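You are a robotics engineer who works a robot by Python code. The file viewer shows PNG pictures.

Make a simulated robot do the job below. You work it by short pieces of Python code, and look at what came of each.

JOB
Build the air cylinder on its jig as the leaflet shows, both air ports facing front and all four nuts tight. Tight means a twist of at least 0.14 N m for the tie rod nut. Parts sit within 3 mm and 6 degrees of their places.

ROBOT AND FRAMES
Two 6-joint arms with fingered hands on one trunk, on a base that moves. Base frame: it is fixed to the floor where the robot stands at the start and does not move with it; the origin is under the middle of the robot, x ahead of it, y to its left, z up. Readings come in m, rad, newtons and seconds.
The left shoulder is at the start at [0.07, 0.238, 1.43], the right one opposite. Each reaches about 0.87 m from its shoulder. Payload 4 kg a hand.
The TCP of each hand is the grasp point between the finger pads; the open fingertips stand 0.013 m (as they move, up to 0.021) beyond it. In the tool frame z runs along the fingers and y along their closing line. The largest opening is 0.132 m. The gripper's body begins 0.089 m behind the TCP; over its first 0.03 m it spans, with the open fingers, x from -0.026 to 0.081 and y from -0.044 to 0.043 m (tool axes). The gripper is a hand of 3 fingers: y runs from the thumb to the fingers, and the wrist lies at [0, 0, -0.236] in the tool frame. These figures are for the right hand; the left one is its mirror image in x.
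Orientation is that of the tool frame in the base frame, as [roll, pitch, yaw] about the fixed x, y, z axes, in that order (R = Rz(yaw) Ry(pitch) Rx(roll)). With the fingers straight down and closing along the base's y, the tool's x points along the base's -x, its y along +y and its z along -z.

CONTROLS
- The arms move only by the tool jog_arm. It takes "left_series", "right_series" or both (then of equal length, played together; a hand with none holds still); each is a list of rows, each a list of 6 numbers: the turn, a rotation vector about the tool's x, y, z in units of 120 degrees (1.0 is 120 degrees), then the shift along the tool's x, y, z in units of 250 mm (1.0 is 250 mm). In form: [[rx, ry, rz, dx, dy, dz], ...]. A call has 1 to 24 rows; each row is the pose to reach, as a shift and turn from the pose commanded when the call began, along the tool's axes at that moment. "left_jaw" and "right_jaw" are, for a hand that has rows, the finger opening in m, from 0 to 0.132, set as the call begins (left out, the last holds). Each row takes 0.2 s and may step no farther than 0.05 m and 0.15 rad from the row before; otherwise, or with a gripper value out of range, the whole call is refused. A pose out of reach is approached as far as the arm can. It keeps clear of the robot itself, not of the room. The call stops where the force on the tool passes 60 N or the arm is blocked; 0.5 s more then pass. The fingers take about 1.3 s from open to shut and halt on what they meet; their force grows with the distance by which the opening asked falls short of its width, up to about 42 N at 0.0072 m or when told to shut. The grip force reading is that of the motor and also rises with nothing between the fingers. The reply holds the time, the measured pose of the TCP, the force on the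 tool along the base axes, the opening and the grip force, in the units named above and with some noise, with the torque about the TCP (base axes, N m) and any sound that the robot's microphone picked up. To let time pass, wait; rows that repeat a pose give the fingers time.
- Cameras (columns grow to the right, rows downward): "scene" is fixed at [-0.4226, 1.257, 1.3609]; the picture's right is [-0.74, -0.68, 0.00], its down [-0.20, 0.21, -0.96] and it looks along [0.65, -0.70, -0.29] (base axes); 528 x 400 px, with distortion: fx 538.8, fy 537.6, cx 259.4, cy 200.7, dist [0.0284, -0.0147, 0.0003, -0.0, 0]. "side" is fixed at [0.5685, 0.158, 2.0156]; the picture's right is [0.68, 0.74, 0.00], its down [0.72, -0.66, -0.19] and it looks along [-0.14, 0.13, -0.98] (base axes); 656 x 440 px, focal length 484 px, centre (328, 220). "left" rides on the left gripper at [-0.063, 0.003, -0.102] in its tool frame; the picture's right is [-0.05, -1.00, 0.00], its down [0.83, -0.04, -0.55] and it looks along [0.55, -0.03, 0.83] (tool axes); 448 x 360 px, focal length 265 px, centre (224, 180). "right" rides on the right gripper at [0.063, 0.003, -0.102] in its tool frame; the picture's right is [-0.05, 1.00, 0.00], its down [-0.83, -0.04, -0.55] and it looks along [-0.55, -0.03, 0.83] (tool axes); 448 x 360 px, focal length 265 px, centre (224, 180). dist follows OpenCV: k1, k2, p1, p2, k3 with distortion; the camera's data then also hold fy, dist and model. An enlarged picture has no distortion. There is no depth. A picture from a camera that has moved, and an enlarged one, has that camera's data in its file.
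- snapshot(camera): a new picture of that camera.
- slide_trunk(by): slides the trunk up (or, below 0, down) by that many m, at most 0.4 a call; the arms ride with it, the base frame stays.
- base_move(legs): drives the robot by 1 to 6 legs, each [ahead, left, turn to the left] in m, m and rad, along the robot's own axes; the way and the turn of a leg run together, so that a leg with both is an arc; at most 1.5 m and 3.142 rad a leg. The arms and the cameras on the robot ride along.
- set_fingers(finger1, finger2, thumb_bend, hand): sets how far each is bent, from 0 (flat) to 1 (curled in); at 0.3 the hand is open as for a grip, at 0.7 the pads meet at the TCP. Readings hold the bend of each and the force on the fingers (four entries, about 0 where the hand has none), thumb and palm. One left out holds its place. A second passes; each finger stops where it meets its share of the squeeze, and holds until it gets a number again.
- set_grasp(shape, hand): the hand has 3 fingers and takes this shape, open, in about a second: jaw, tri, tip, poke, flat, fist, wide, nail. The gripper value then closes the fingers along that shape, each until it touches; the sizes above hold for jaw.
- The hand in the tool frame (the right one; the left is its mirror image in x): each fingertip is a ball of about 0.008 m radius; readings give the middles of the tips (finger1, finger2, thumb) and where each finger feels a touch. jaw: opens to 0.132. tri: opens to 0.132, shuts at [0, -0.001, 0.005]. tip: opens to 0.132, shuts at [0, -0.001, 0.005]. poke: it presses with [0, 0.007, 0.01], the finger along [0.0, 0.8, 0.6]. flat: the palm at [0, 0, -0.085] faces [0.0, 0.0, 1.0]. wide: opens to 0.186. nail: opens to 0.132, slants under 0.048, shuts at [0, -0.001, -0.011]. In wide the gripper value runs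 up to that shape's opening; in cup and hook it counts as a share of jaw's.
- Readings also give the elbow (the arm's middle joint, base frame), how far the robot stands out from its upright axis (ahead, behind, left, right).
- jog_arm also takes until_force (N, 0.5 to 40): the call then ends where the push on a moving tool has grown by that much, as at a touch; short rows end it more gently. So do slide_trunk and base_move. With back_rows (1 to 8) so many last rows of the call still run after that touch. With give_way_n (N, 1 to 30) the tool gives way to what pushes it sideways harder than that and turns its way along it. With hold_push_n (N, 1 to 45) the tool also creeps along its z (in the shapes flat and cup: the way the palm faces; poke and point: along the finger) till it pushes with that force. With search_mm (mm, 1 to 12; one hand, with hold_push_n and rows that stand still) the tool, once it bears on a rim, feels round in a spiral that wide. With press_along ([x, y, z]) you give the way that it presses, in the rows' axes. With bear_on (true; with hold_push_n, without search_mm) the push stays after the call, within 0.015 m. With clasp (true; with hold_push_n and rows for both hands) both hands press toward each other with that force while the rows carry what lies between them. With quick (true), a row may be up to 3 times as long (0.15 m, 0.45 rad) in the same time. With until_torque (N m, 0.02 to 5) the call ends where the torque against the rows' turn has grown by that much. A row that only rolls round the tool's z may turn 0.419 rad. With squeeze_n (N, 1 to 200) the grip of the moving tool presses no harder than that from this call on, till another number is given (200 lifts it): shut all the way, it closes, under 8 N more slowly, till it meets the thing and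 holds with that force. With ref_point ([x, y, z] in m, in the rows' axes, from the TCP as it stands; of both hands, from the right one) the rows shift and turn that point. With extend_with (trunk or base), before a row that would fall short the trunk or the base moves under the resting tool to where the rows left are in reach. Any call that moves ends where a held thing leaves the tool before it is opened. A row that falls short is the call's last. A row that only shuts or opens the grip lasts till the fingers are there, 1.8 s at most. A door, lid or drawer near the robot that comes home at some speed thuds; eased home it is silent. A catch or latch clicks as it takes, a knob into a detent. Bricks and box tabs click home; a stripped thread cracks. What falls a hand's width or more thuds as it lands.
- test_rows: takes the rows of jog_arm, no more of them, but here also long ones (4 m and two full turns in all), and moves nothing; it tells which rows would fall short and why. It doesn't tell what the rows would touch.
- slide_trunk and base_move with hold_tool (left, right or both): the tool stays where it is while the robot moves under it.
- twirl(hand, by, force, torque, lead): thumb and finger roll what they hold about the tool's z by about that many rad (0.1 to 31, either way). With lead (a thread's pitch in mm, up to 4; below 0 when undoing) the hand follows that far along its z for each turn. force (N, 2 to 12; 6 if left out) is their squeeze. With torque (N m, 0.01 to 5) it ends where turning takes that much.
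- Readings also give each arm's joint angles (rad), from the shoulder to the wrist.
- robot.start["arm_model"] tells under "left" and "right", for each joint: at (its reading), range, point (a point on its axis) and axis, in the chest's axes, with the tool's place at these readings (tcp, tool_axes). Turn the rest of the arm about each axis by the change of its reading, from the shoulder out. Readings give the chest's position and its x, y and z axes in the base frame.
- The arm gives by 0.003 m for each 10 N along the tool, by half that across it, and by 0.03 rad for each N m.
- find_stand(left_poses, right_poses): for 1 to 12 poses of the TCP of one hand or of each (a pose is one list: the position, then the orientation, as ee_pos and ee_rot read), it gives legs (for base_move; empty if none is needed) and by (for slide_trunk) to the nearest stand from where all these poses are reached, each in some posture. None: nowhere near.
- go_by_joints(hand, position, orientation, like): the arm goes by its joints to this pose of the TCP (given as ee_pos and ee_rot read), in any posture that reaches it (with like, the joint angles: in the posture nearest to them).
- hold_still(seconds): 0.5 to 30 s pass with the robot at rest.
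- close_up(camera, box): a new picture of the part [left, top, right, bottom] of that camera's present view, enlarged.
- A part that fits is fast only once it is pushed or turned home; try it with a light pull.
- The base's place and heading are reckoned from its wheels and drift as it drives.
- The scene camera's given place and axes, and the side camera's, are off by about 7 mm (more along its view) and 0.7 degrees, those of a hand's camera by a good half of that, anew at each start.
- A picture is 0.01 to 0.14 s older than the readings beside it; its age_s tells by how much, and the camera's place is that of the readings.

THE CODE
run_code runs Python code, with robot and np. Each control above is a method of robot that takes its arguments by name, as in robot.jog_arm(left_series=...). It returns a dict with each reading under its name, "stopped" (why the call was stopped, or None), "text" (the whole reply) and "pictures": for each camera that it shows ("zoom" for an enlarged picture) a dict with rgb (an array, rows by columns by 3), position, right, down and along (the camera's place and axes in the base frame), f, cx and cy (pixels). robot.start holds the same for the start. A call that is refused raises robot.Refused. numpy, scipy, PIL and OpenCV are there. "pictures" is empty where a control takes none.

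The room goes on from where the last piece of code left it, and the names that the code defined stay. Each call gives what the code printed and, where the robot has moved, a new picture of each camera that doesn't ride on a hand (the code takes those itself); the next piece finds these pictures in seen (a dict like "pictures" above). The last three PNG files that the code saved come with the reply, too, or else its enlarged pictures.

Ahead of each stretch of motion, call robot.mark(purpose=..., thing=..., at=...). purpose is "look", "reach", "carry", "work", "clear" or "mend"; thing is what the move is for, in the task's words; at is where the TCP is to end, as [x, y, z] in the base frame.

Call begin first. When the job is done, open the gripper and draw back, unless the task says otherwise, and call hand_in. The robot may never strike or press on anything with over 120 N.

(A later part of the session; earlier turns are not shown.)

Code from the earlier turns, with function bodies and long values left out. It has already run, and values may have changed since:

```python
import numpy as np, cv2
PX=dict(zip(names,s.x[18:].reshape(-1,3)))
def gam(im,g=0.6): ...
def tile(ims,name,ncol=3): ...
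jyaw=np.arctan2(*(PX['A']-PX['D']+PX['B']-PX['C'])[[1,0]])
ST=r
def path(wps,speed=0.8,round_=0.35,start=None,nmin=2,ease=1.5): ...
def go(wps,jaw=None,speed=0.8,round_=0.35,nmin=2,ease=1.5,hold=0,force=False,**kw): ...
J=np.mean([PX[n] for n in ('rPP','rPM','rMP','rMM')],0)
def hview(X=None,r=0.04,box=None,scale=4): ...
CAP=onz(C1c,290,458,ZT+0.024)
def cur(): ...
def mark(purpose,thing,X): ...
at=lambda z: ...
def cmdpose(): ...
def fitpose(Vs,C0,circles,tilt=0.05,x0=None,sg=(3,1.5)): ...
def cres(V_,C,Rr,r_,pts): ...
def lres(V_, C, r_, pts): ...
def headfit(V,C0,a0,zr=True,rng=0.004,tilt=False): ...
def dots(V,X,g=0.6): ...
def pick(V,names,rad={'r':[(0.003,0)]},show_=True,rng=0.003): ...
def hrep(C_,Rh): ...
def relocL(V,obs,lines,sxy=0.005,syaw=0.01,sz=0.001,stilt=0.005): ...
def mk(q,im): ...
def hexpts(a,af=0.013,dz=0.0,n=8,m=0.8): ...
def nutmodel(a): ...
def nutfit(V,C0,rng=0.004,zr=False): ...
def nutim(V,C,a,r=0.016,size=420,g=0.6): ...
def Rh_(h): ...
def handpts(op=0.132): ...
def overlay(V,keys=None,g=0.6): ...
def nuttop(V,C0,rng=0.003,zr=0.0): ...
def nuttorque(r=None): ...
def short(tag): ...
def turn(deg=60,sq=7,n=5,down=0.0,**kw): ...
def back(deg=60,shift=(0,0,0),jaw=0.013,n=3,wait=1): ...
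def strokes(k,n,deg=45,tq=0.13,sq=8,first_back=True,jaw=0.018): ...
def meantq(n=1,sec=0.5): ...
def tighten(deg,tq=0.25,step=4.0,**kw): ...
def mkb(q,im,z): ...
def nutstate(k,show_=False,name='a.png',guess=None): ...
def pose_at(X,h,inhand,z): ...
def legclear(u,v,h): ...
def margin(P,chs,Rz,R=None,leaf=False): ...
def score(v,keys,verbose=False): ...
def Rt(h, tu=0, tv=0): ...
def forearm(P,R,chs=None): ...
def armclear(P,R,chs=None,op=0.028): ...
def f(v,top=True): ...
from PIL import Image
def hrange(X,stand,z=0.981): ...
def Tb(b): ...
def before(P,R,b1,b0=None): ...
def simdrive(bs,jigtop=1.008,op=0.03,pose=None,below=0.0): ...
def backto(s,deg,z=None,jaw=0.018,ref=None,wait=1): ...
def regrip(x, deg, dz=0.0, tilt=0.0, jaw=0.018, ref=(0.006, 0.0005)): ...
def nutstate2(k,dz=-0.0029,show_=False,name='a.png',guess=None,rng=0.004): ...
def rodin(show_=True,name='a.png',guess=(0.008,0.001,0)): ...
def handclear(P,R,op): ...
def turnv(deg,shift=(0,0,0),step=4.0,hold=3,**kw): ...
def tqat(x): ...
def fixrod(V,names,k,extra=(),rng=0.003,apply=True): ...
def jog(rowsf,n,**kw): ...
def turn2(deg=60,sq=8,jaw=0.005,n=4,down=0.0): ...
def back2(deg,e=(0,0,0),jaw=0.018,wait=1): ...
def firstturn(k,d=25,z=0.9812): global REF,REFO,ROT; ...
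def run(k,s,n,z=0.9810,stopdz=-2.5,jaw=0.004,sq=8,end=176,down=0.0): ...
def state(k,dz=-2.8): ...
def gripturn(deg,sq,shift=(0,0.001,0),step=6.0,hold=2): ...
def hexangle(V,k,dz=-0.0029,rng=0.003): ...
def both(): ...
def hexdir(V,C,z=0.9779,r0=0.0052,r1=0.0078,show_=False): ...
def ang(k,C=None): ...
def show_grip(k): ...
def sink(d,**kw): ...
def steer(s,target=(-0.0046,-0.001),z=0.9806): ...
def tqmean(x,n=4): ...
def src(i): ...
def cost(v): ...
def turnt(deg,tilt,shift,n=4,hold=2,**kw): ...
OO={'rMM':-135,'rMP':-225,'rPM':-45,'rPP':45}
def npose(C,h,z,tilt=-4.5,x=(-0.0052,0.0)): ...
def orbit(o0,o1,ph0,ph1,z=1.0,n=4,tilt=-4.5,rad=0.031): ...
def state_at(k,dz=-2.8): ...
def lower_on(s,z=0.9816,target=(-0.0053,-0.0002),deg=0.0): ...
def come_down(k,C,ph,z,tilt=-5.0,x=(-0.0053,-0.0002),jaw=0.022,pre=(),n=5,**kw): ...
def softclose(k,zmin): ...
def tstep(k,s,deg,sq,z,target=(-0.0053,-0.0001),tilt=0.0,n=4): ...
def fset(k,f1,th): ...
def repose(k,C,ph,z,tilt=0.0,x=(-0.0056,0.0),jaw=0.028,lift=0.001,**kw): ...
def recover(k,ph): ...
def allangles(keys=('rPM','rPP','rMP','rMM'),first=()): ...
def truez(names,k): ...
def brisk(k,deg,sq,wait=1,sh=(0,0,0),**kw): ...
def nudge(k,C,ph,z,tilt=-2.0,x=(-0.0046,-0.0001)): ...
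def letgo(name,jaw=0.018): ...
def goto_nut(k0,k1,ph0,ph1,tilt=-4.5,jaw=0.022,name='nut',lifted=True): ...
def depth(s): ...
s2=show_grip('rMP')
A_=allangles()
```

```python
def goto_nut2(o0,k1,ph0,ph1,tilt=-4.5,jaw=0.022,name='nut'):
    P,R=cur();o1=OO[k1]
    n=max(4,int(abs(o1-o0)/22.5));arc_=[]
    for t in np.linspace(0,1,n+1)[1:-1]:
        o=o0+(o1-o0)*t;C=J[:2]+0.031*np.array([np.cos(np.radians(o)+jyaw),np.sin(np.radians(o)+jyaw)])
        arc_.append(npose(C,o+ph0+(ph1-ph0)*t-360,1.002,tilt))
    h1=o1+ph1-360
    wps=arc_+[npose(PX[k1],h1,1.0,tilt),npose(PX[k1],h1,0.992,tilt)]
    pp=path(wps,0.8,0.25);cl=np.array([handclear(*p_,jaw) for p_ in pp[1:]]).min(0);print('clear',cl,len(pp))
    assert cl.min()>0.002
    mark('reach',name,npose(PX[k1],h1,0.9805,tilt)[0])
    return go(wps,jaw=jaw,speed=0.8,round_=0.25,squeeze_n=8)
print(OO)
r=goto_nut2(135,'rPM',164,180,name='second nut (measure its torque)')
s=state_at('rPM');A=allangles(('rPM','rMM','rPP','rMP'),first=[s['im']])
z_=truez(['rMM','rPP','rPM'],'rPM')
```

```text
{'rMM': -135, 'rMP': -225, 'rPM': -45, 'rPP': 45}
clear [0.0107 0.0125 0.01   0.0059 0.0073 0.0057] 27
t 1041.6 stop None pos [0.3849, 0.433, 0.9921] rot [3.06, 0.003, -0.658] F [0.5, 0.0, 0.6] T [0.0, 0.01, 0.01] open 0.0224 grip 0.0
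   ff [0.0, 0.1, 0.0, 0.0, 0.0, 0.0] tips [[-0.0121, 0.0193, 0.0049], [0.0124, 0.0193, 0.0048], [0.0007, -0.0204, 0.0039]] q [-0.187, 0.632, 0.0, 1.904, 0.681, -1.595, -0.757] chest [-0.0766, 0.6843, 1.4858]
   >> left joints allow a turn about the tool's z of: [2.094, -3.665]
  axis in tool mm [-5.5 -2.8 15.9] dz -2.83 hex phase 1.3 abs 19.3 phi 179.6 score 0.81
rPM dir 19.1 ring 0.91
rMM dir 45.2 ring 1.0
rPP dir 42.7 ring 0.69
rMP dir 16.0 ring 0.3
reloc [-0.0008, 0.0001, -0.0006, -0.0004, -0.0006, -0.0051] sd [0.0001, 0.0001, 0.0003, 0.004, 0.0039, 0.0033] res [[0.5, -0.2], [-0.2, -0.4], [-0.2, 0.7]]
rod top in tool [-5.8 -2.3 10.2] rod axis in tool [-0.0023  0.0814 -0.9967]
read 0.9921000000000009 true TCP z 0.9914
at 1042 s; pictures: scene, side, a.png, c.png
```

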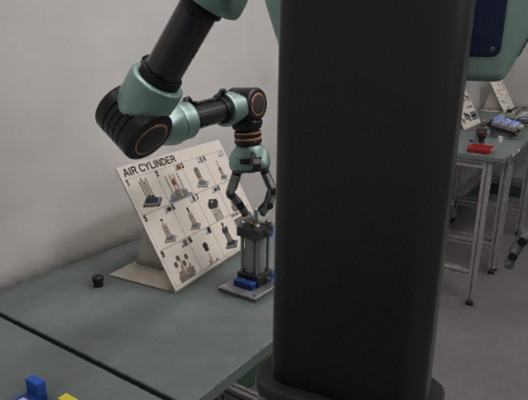

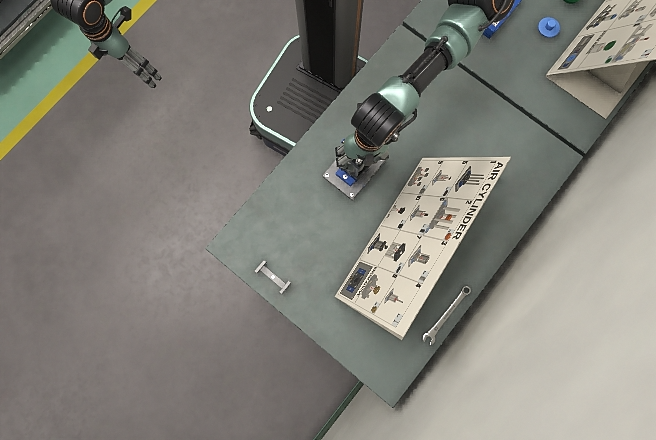

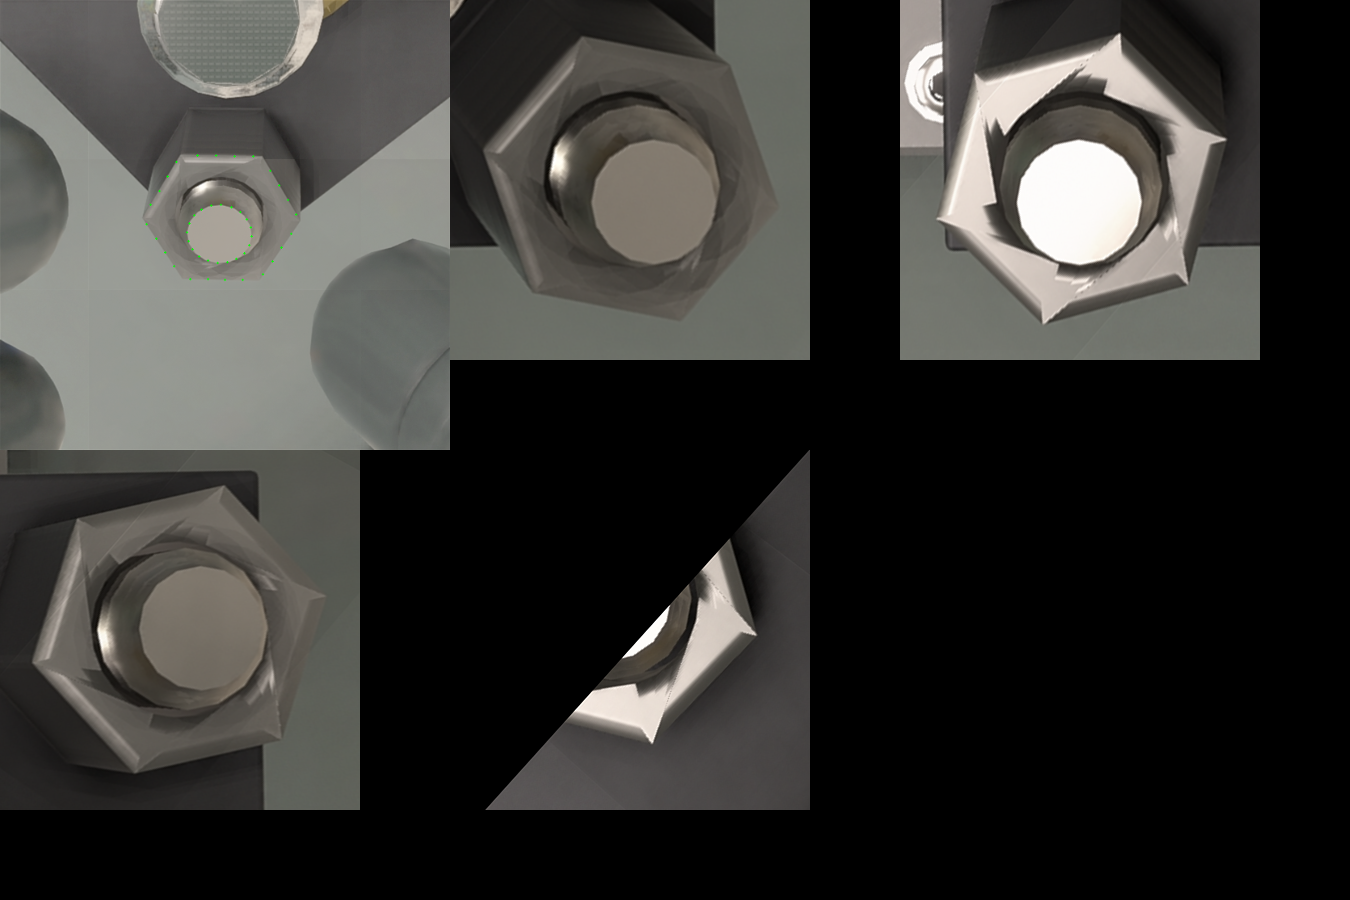

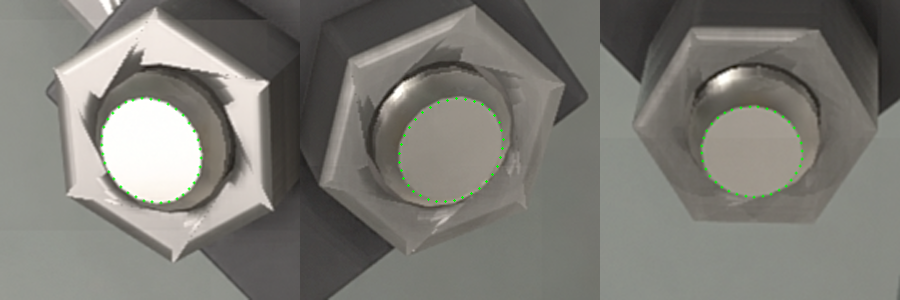

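```python
come_down('rPM',s['C'],180,0.9817,tilt=-4.5,x=(-0.0051,-0.0012),jaw=0.022)
s,s2=softclose('rPM',0.9808)
if s2: depth(s2)
cmdpose()
```

```text
cmd-meas mm [-0.9  1.1  0.5] mrad [-1.9 -3.9 -4.1] rms 0.75
down t 1042.8 pos [0.3857, 0.4334, 0.9831] yaw -0.66 F [0.6, 0.2, 0.6] Tz 0.013 open 0.0224 ff [0.1, 0.0, 0.0, 0.0, 0.0]  
  axis in tool mm [-6.6 -1.1  7. ] dz -2.84 hex phase 1.0 abs 18.8 phi 179.5 score 0.81
   torque 0.014 
[0.37631411 0.41916433 0.9831    ] None
cmd-meas mm [-0.8  0.4 -1.1] mrad [ 1.  -5.5  5.7] rms 0.75
at 1043 s; pictures: scene, side, a.png
```

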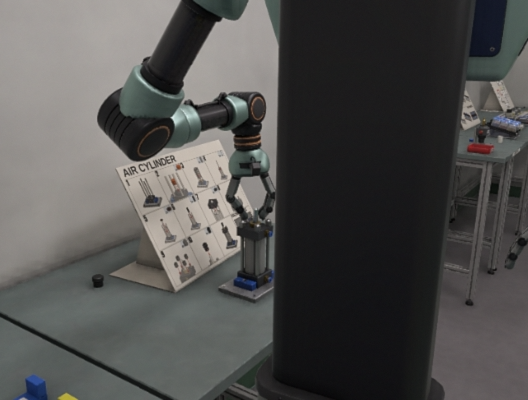

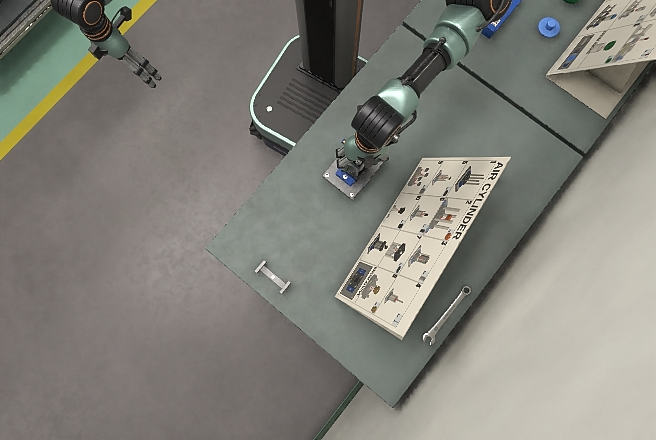

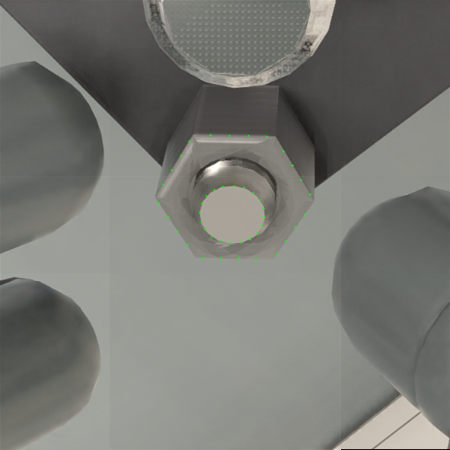

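```python
nudge('rPM',s['C'],180,0.9808,tilt=-4.5,x=(-0.0042,-0.0012))
s,s2=softclose('rPM',0.9808)
if s2: depth(s2)
cmdpose()
```

```text
cmd-meas mm [-0.8  0.4 -1.1] mrad [ 1.  -5.5  5.7] rms 0.75
nudge t 1043.4 pos [0.385, 0.4349, 0.9812] yaw -0.66 F [0.3, -0.3, 1.5] Tz -0.0 open 0.0224 ff [0.0, 0.1, 0.0, 0.0, 0.0]  
  axis in tool mm [-4.7 -0.4  5.2] dz -2.88 hex phase 1.3 abs 19.1 phi 179.5 score 0.81
   torque -0.0 
[0.3755963  0.42065589 0.9812    ] None
soft t 1044.9 pos [0.3853, 0.435, 0.981] yaw -0.66 F [0.5, 1.2, 0.0] Tz 0.017 open 0.006 ff [4.6, 0.0, 0.0, 0.0, 5.4]  
  axis in tool mm [-4.8 -0.2  5. ] dz -3.02 hex phase 2.0 abs 19.9 phi 179.5 score 0.72
   torque 0.016 
   tips [[-0.0116, 0.0109, 0.0052], [0.0121, 0.0034, 0.0029], [0.0001, -0.0121, 0.0034]] z [0.9768, 0.9784, 0.9766] [[-0.0088, 0.0052, 0.0046], None, [-0.0028, -0.0058, 0.0044]]
   centre-to-flat mm f1 6.4 thumb 6.4 | along flat f1 1.5 thumb -0.6
cmd-meas mm [-1.7 -0.1 -0.3] mrad [ 2.7 -3.6  2.3] rms 0.79
at 1045 s; pictures: scene, side, a.png
```

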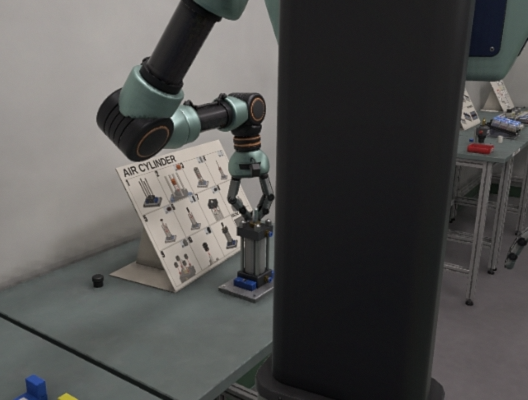

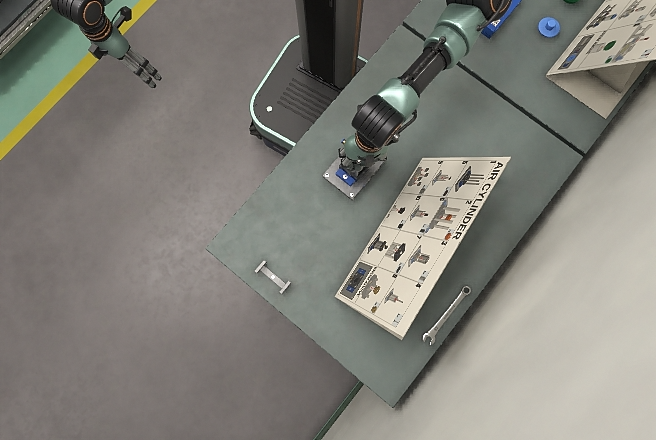

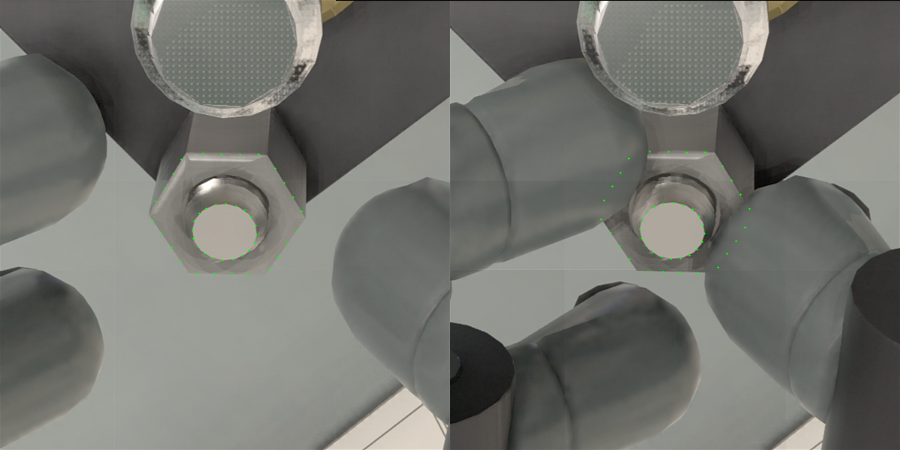

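```python
mark('work','second nut: measure its torque',np.r_[PX['rPM'][:2],0.980])
s2=tstep('rPM',s2,5,18,0.9802,target=(-0.0046,-0.0012),n=3);depth(s2);ims=[s2['im']]
t=ST['left_fingertips'];P,R=cur()
if t[0][1]-t[2][1]>0.0205 and 0.9798<P[2]<0.9818 and -0.0065<s2['x'][0]<-0.004 and s2['ph']<9:
    s2=tstep('rPM',s2,4,26,0.9790,target=(-0.0046,-0.0015),n=3);depth(s2);ims.append(s2['im'])
tile(ims,'a.png')
```

```text
cmd-meas mm [-1.7 -0.1 -0.3] mrad [ 2.7 -3.6  2.3] rms 0.79
   nut from cmd [-3.5 -1.2] cmd z 0.9807
 turnt t 1046.0 pos [0.3835, 0.4357, 0.9806] yaw -0.742 F [1.7, 2.8, 2.2] Tz 0.068 open 0.0049 ff [10.6, 0.1, 0.1, 0.1, 14.9]  
  axis in tool mm [-4.8  0.5  4.7] dz -3.01 hex phase 6.5 abs 19.6 phi 174.8 score 0.73
   torque 0.066 
   tips [[-0.0116, 0.0109, 0.0052], [0.0118, -0.003, 0.0015], [0.0, -0.0114, 0.0039]] z [0.9764, 0.9788, 0.9758] [[-0.01, 0.0066, 0.0047], None, [-0.0015, -0.0052, 0.0037]]
   meanF [2.2, 2.93, 2.37]
   centre-to-flat mm f1 5.7 thumb 6.3 | along flat f1 2.8 thumb 0.3
cmd-meas mm [ 0.5 -1.7 -0.3] mrad [-0.7 -4.8 -3.1] rms 0.83
   nut from cmd [-6.2 -0.4] cmd z 0.9803
 turnt t 1047.2 pos [0.3832, 0.4355, 0.9802] yaw -0.811 F [4.7, 3.2, 4.0] Tz 0.141 open 0.005 ff [14.1, 0.0, 0.1, 0.0, 23.5]  
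  axis in tool mm [-4.7  0.6  4.3] dz -3.1 hex phase 9.9 abs 19.1 phi 170.8 score 0.71
   torque 0.136 
   tips [[-0.0116, 0.0109, 0.0052], [0.0125, -0.004, -0.0003], [0.0, -0.0114, 0.0039]] z [0.9759, 0.9802, 0.9755] [[-0.0102, 0.0061, 0.0046], None, [-0.001, -0.0049, 0.003]]
   meanF [4.81, 3.92, 3.2]
   centre-to-flat mm f1 5.4 thumb 6.4 | along flat f1 3.5 thumb 1.0
at 1047 s; pictures: scene, side, a.png
```

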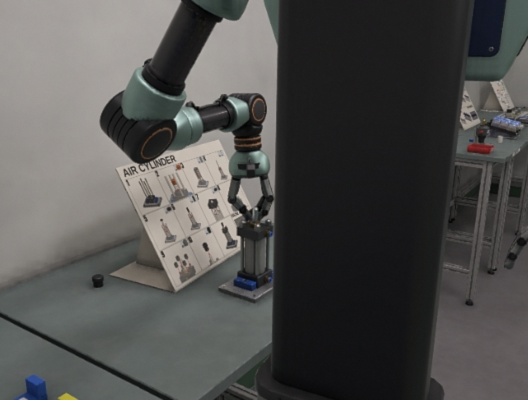

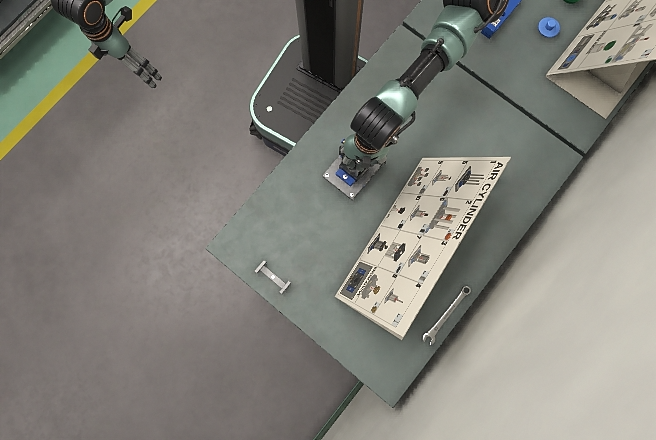

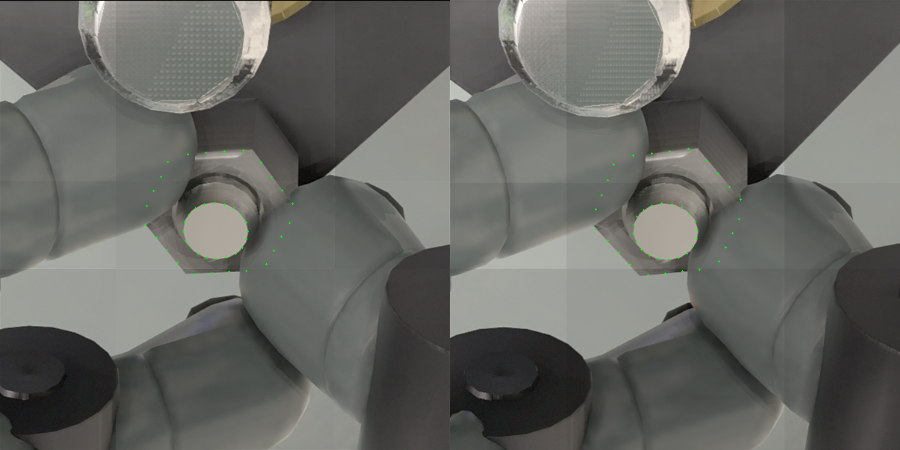

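```python
turnt(2.0,0,(0.0005,0,0.0002),n=2,hold=1,squeeze_n=33)
s2=show_grip('rPM');depth(s2);tile([s2['im']],'a.png')
if s2['tq']>0.11 and s2['ph']<15: tqmean(s2['x'],2)
```

```text
turnt t 1047.9 pos [0.3839, 0.4353, 0.9799] yaw -0.849 F [4.0, 2.8, 3.4] Tz 0.167 open 0.0051 ff [18.9, 0.0, 0.1, 0.0, 29.5]  
  axis in tool mm [-4.6  1.   4. ] dz -3.14 hex phase 11.3 abs 18.3 phi 168.6 score 0.71
   torque 0.162 
   tips [[-0.0116, 0.0109, 0.0052], [0.012, -0.006, -0.0007], [-0.0006, -0.0089, 0.0028]] z [0.9756, 0.98, 0.9764] [[-0.0098, 0.0055, 0.0047], None, [-0.0009, -0.0045, 0.0027]]
   centre-to-flat mm f1 5.0 thumb 4.1 | along flat f1 4.0 thumb 1.2
torque [0.176 0.191] mean 0.184
at 1049 s; pictures: scene, side, a.png
```

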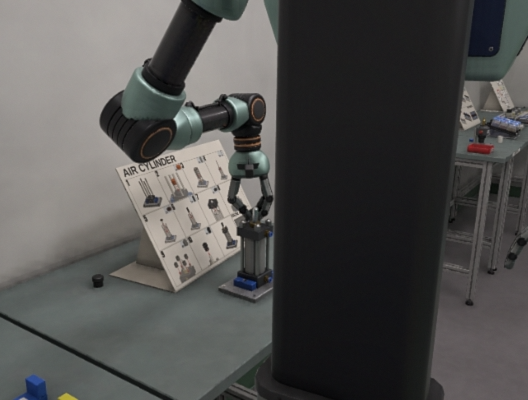

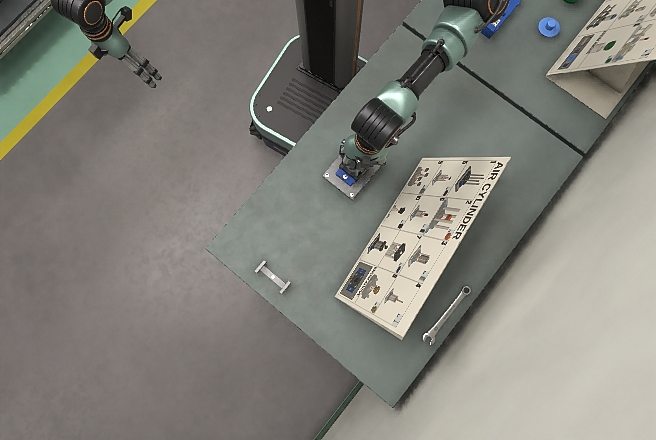

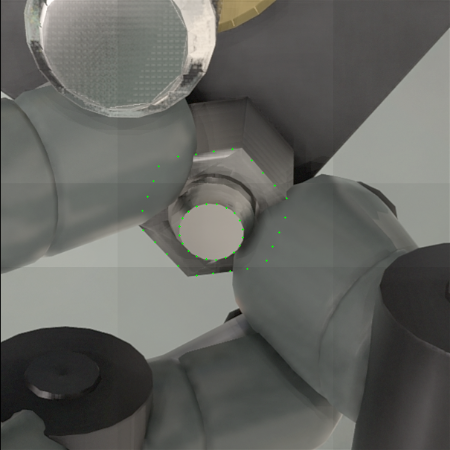

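```python
letgo('second nut',jaw=0.018)
A=allangles(('rPM','rMM','rPP','rMP'));print(A)
print(CAP, cur()[0])
```

```text
ease t 1049.8 pos [0.384, 0.4349, 0.9809] yaw -0.848 F [2.4, 1.9, 1.0] Tz 0.087 open 0.0045 ff [8.3, 0.0, 0.0, 0.0, 12.5]  
open t 1051.1 pos [0.3803, 0.4338, 0.9997] yaw -0.851 F [0.2, 0.1, -0.3] Tz -0.029 open 0.0186 ff [0.0, 0.0, 0.0, 0.1, 0.1]  
rPM dir 18.0 ring 0.87
rMM dir 45.1 ring 0.97
rPP dir 42.8 ring 0.42
rMP dir 16.0 ring 0.57
{'rPM': np.float32(18.030434), 'rMM': np.float32(45.140892), 'rPP': np.float32(42.775818), 'rMP': np.float32(15.967062)}
[0.59820248 0.68654226 0.84616557] [0.37090973 0.4195     0.9997    ]
at 1051 s; pictures: scene, side, a.png
```

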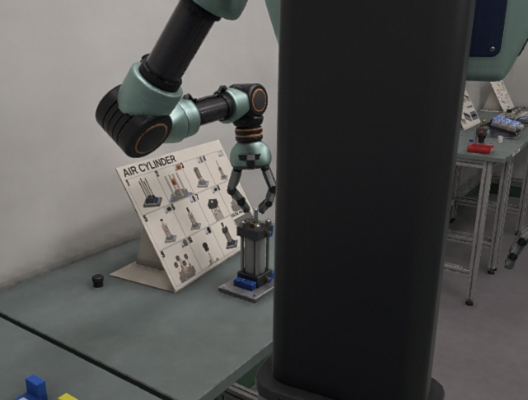

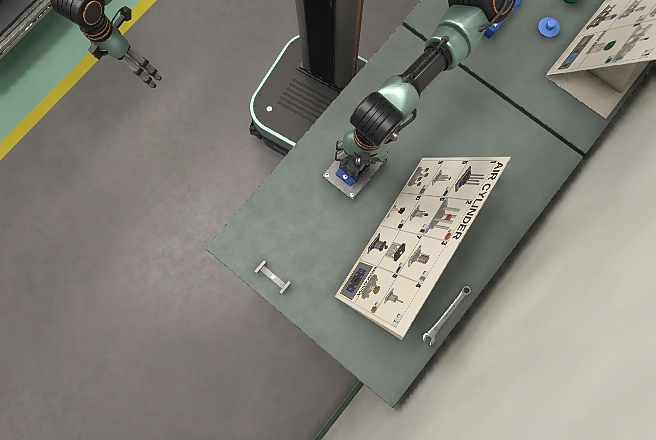

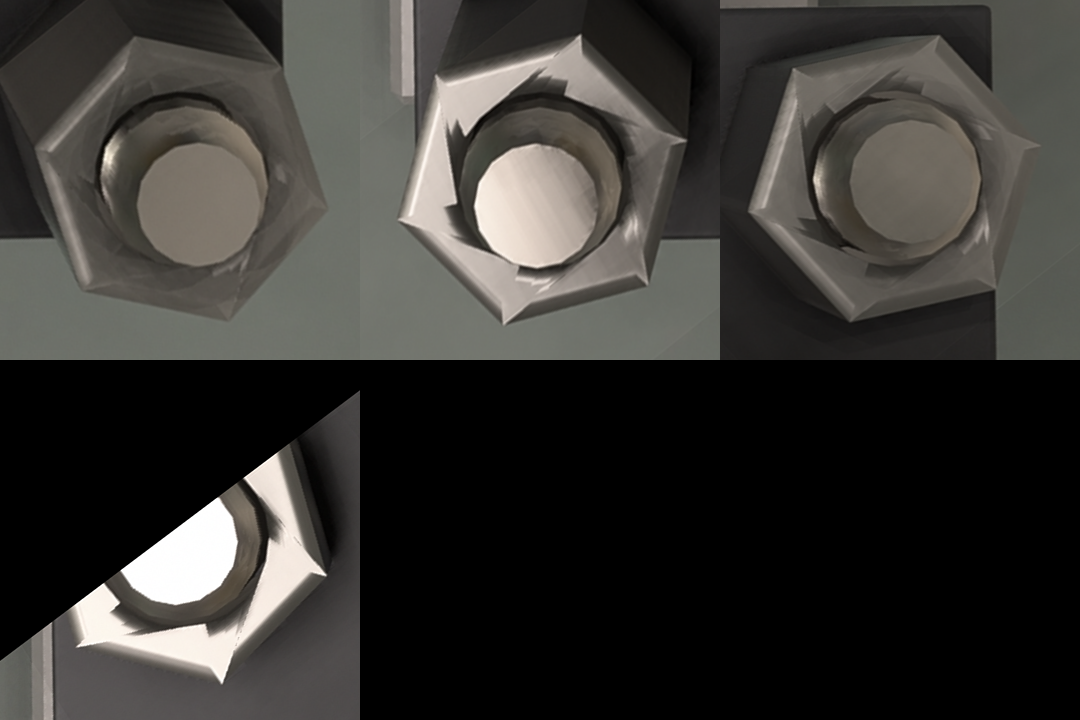

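```python
z1=robot.close_up(camera='scene',box=[140,200,250,295])['pictures']['zoom']['rgb']
z2=robot.close_up(camera='scene',box=[75,260,120,300])['pictures']['zoom']['rgb']
z3=robot.close_up(camera='side',box=[330,220,440,345])['pictures']['zoom']['rgb']
print(z1.shape,z2.shape,z3.shape)
tile([gam(z1,0.8),gam(z2,0.6),gam(z3,0.9)],'a.png')
V=hview(np.r_[J[:2],0.975],0.04,scale=5);Image.fromarray(gam(V['rgb'],0.7)).save('b.png')
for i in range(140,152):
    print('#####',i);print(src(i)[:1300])
```

```text
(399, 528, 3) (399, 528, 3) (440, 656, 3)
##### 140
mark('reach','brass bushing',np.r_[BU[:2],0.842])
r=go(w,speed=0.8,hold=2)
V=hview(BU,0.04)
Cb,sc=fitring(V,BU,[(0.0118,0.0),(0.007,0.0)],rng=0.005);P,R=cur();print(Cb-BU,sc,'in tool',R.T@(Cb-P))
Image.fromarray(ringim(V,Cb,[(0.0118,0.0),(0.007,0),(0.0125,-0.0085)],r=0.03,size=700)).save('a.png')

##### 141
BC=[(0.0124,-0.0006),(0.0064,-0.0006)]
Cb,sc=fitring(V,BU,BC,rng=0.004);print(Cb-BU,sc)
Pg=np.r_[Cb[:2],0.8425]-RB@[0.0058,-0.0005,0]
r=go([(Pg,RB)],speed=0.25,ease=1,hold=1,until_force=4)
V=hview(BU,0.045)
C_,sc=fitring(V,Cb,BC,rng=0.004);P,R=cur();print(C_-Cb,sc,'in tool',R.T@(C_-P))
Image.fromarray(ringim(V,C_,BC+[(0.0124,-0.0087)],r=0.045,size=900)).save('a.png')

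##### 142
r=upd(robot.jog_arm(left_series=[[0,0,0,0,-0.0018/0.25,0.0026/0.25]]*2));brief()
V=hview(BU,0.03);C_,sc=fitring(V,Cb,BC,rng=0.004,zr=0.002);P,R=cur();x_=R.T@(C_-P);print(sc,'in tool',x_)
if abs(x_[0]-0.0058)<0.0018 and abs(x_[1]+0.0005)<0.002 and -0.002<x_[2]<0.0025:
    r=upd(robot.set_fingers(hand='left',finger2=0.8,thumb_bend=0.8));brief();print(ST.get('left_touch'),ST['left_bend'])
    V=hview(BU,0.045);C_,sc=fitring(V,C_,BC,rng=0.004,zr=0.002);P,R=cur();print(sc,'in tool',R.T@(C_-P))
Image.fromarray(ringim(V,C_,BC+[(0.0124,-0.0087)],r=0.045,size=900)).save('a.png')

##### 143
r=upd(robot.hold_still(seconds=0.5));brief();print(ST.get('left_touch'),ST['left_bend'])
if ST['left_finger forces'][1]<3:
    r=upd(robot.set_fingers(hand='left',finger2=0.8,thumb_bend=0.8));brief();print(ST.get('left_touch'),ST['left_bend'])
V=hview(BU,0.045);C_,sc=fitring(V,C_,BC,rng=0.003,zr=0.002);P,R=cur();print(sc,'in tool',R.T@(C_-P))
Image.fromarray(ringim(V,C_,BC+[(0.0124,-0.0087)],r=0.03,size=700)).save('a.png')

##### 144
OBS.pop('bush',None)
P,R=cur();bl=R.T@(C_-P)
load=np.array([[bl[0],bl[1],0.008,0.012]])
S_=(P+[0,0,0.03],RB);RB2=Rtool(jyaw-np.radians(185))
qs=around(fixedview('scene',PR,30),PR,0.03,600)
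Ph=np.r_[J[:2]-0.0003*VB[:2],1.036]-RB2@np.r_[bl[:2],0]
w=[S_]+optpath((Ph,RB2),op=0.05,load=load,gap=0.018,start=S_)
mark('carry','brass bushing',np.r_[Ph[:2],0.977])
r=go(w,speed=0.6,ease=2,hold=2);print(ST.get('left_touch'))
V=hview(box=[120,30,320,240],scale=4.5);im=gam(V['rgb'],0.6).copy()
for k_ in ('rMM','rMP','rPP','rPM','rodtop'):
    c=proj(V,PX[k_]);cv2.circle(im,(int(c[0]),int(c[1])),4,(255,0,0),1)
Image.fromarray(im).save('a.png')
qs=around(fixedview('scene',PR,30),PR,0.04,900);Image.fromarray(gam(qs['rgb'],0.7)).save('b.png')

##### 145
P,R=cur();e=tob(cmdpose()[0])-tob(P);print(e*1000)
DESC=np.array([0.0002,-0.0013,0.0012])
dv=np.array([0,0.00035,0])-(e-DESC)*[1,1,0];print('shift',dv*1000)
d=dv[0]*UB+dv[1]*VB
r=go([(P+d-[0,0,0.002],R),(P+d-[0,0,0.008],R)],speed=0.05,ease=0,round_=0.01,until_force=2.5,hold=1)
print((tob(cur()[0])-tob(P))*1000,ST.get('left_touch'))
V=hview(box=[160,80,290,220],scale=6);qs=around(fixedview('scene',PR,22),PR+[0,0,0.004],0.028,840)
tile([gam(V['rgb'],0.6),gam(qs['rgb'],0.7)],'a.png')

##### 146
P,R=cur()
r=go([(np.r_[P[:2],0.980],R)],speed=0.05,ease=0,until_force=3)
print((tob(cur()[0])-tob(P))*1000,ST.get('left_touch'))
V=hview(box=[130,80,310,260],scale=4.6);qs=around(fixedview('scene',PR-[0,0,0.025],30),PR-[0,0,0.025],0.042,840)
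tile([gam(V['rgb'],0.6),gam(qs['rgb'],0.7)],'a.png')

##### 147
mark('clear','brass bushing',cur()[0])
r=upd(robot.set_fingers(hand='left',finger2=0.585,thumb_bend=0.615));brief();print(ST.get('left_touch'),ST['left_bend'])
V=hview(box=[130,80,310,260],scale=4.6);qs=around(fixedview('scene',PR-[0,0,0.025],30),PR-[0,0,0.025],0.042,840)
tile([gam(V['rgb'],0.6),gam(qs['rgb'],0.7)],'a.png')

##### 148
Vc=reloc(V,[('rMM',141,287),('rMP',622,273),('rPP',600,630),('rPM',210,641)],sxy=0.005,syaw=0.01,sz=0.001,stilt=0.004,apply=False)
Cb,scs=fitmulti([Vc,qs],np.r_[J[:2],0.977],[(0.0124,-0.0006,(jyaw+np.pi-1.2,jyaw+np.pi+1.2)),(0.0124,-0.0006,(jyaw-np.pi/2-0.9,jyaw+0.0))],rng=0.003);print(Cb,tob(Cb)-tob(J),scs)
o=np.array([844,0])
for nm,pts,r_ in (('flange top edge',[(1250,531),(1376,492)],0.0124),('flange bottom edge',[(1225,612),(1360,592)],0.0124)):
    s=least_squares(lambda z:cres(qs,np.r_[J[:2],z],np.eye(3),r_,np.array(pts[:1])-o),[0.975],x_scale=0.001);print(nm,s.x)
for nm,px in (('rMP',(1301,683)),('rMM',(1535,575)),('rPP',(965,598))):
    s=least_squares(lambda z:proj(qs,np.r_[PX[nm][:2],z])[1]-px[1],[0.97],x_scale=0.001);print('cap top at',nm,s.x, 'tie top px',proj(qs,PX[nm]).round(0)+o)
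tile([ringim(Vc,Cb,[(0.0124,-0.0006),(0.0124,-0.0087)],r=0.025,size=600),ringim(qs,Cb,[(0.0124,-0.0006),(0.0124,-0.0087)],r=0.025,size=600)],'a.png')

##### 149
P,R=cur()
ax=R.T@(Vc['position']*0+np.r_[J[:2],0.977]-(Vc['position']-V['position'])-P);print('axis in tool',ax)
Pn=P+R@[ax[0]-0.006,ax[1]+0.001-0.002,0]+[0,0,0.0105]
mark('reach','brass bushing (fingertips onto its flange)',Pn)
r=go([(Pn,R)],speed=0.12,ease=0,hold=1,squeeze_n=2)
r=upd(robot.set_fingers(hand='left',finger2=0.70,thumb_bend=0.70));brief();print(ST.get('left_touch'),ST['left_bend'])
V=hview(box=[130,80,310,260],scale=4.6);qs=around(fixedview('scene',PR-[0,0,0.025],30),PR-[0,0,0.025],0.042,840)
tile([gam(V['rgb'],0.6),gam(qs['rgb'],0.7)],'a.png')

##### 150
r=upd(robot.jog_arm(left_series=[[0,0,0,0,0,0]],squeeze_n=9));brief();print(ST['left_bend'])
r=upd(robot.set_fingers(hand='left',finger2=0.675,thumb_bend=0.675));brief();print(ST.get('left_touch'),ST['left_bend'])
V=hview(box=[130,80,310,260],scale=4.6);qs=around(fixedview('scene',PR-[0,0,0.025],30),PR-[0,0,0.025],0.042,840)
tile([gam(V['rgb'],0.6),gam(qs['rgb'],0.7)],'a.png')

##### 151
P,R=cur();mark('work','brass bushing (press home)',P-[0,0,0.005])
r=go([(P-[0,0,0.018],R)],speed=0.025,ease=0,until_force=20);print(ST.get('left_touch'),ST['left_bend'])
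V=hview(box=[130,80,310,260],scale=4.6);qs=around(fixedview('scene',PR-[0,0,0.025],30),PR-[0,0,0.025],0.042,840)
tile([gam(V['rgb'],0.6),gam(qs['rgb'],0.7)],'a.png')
at 1051 s; pictures: a.png, b.png
```

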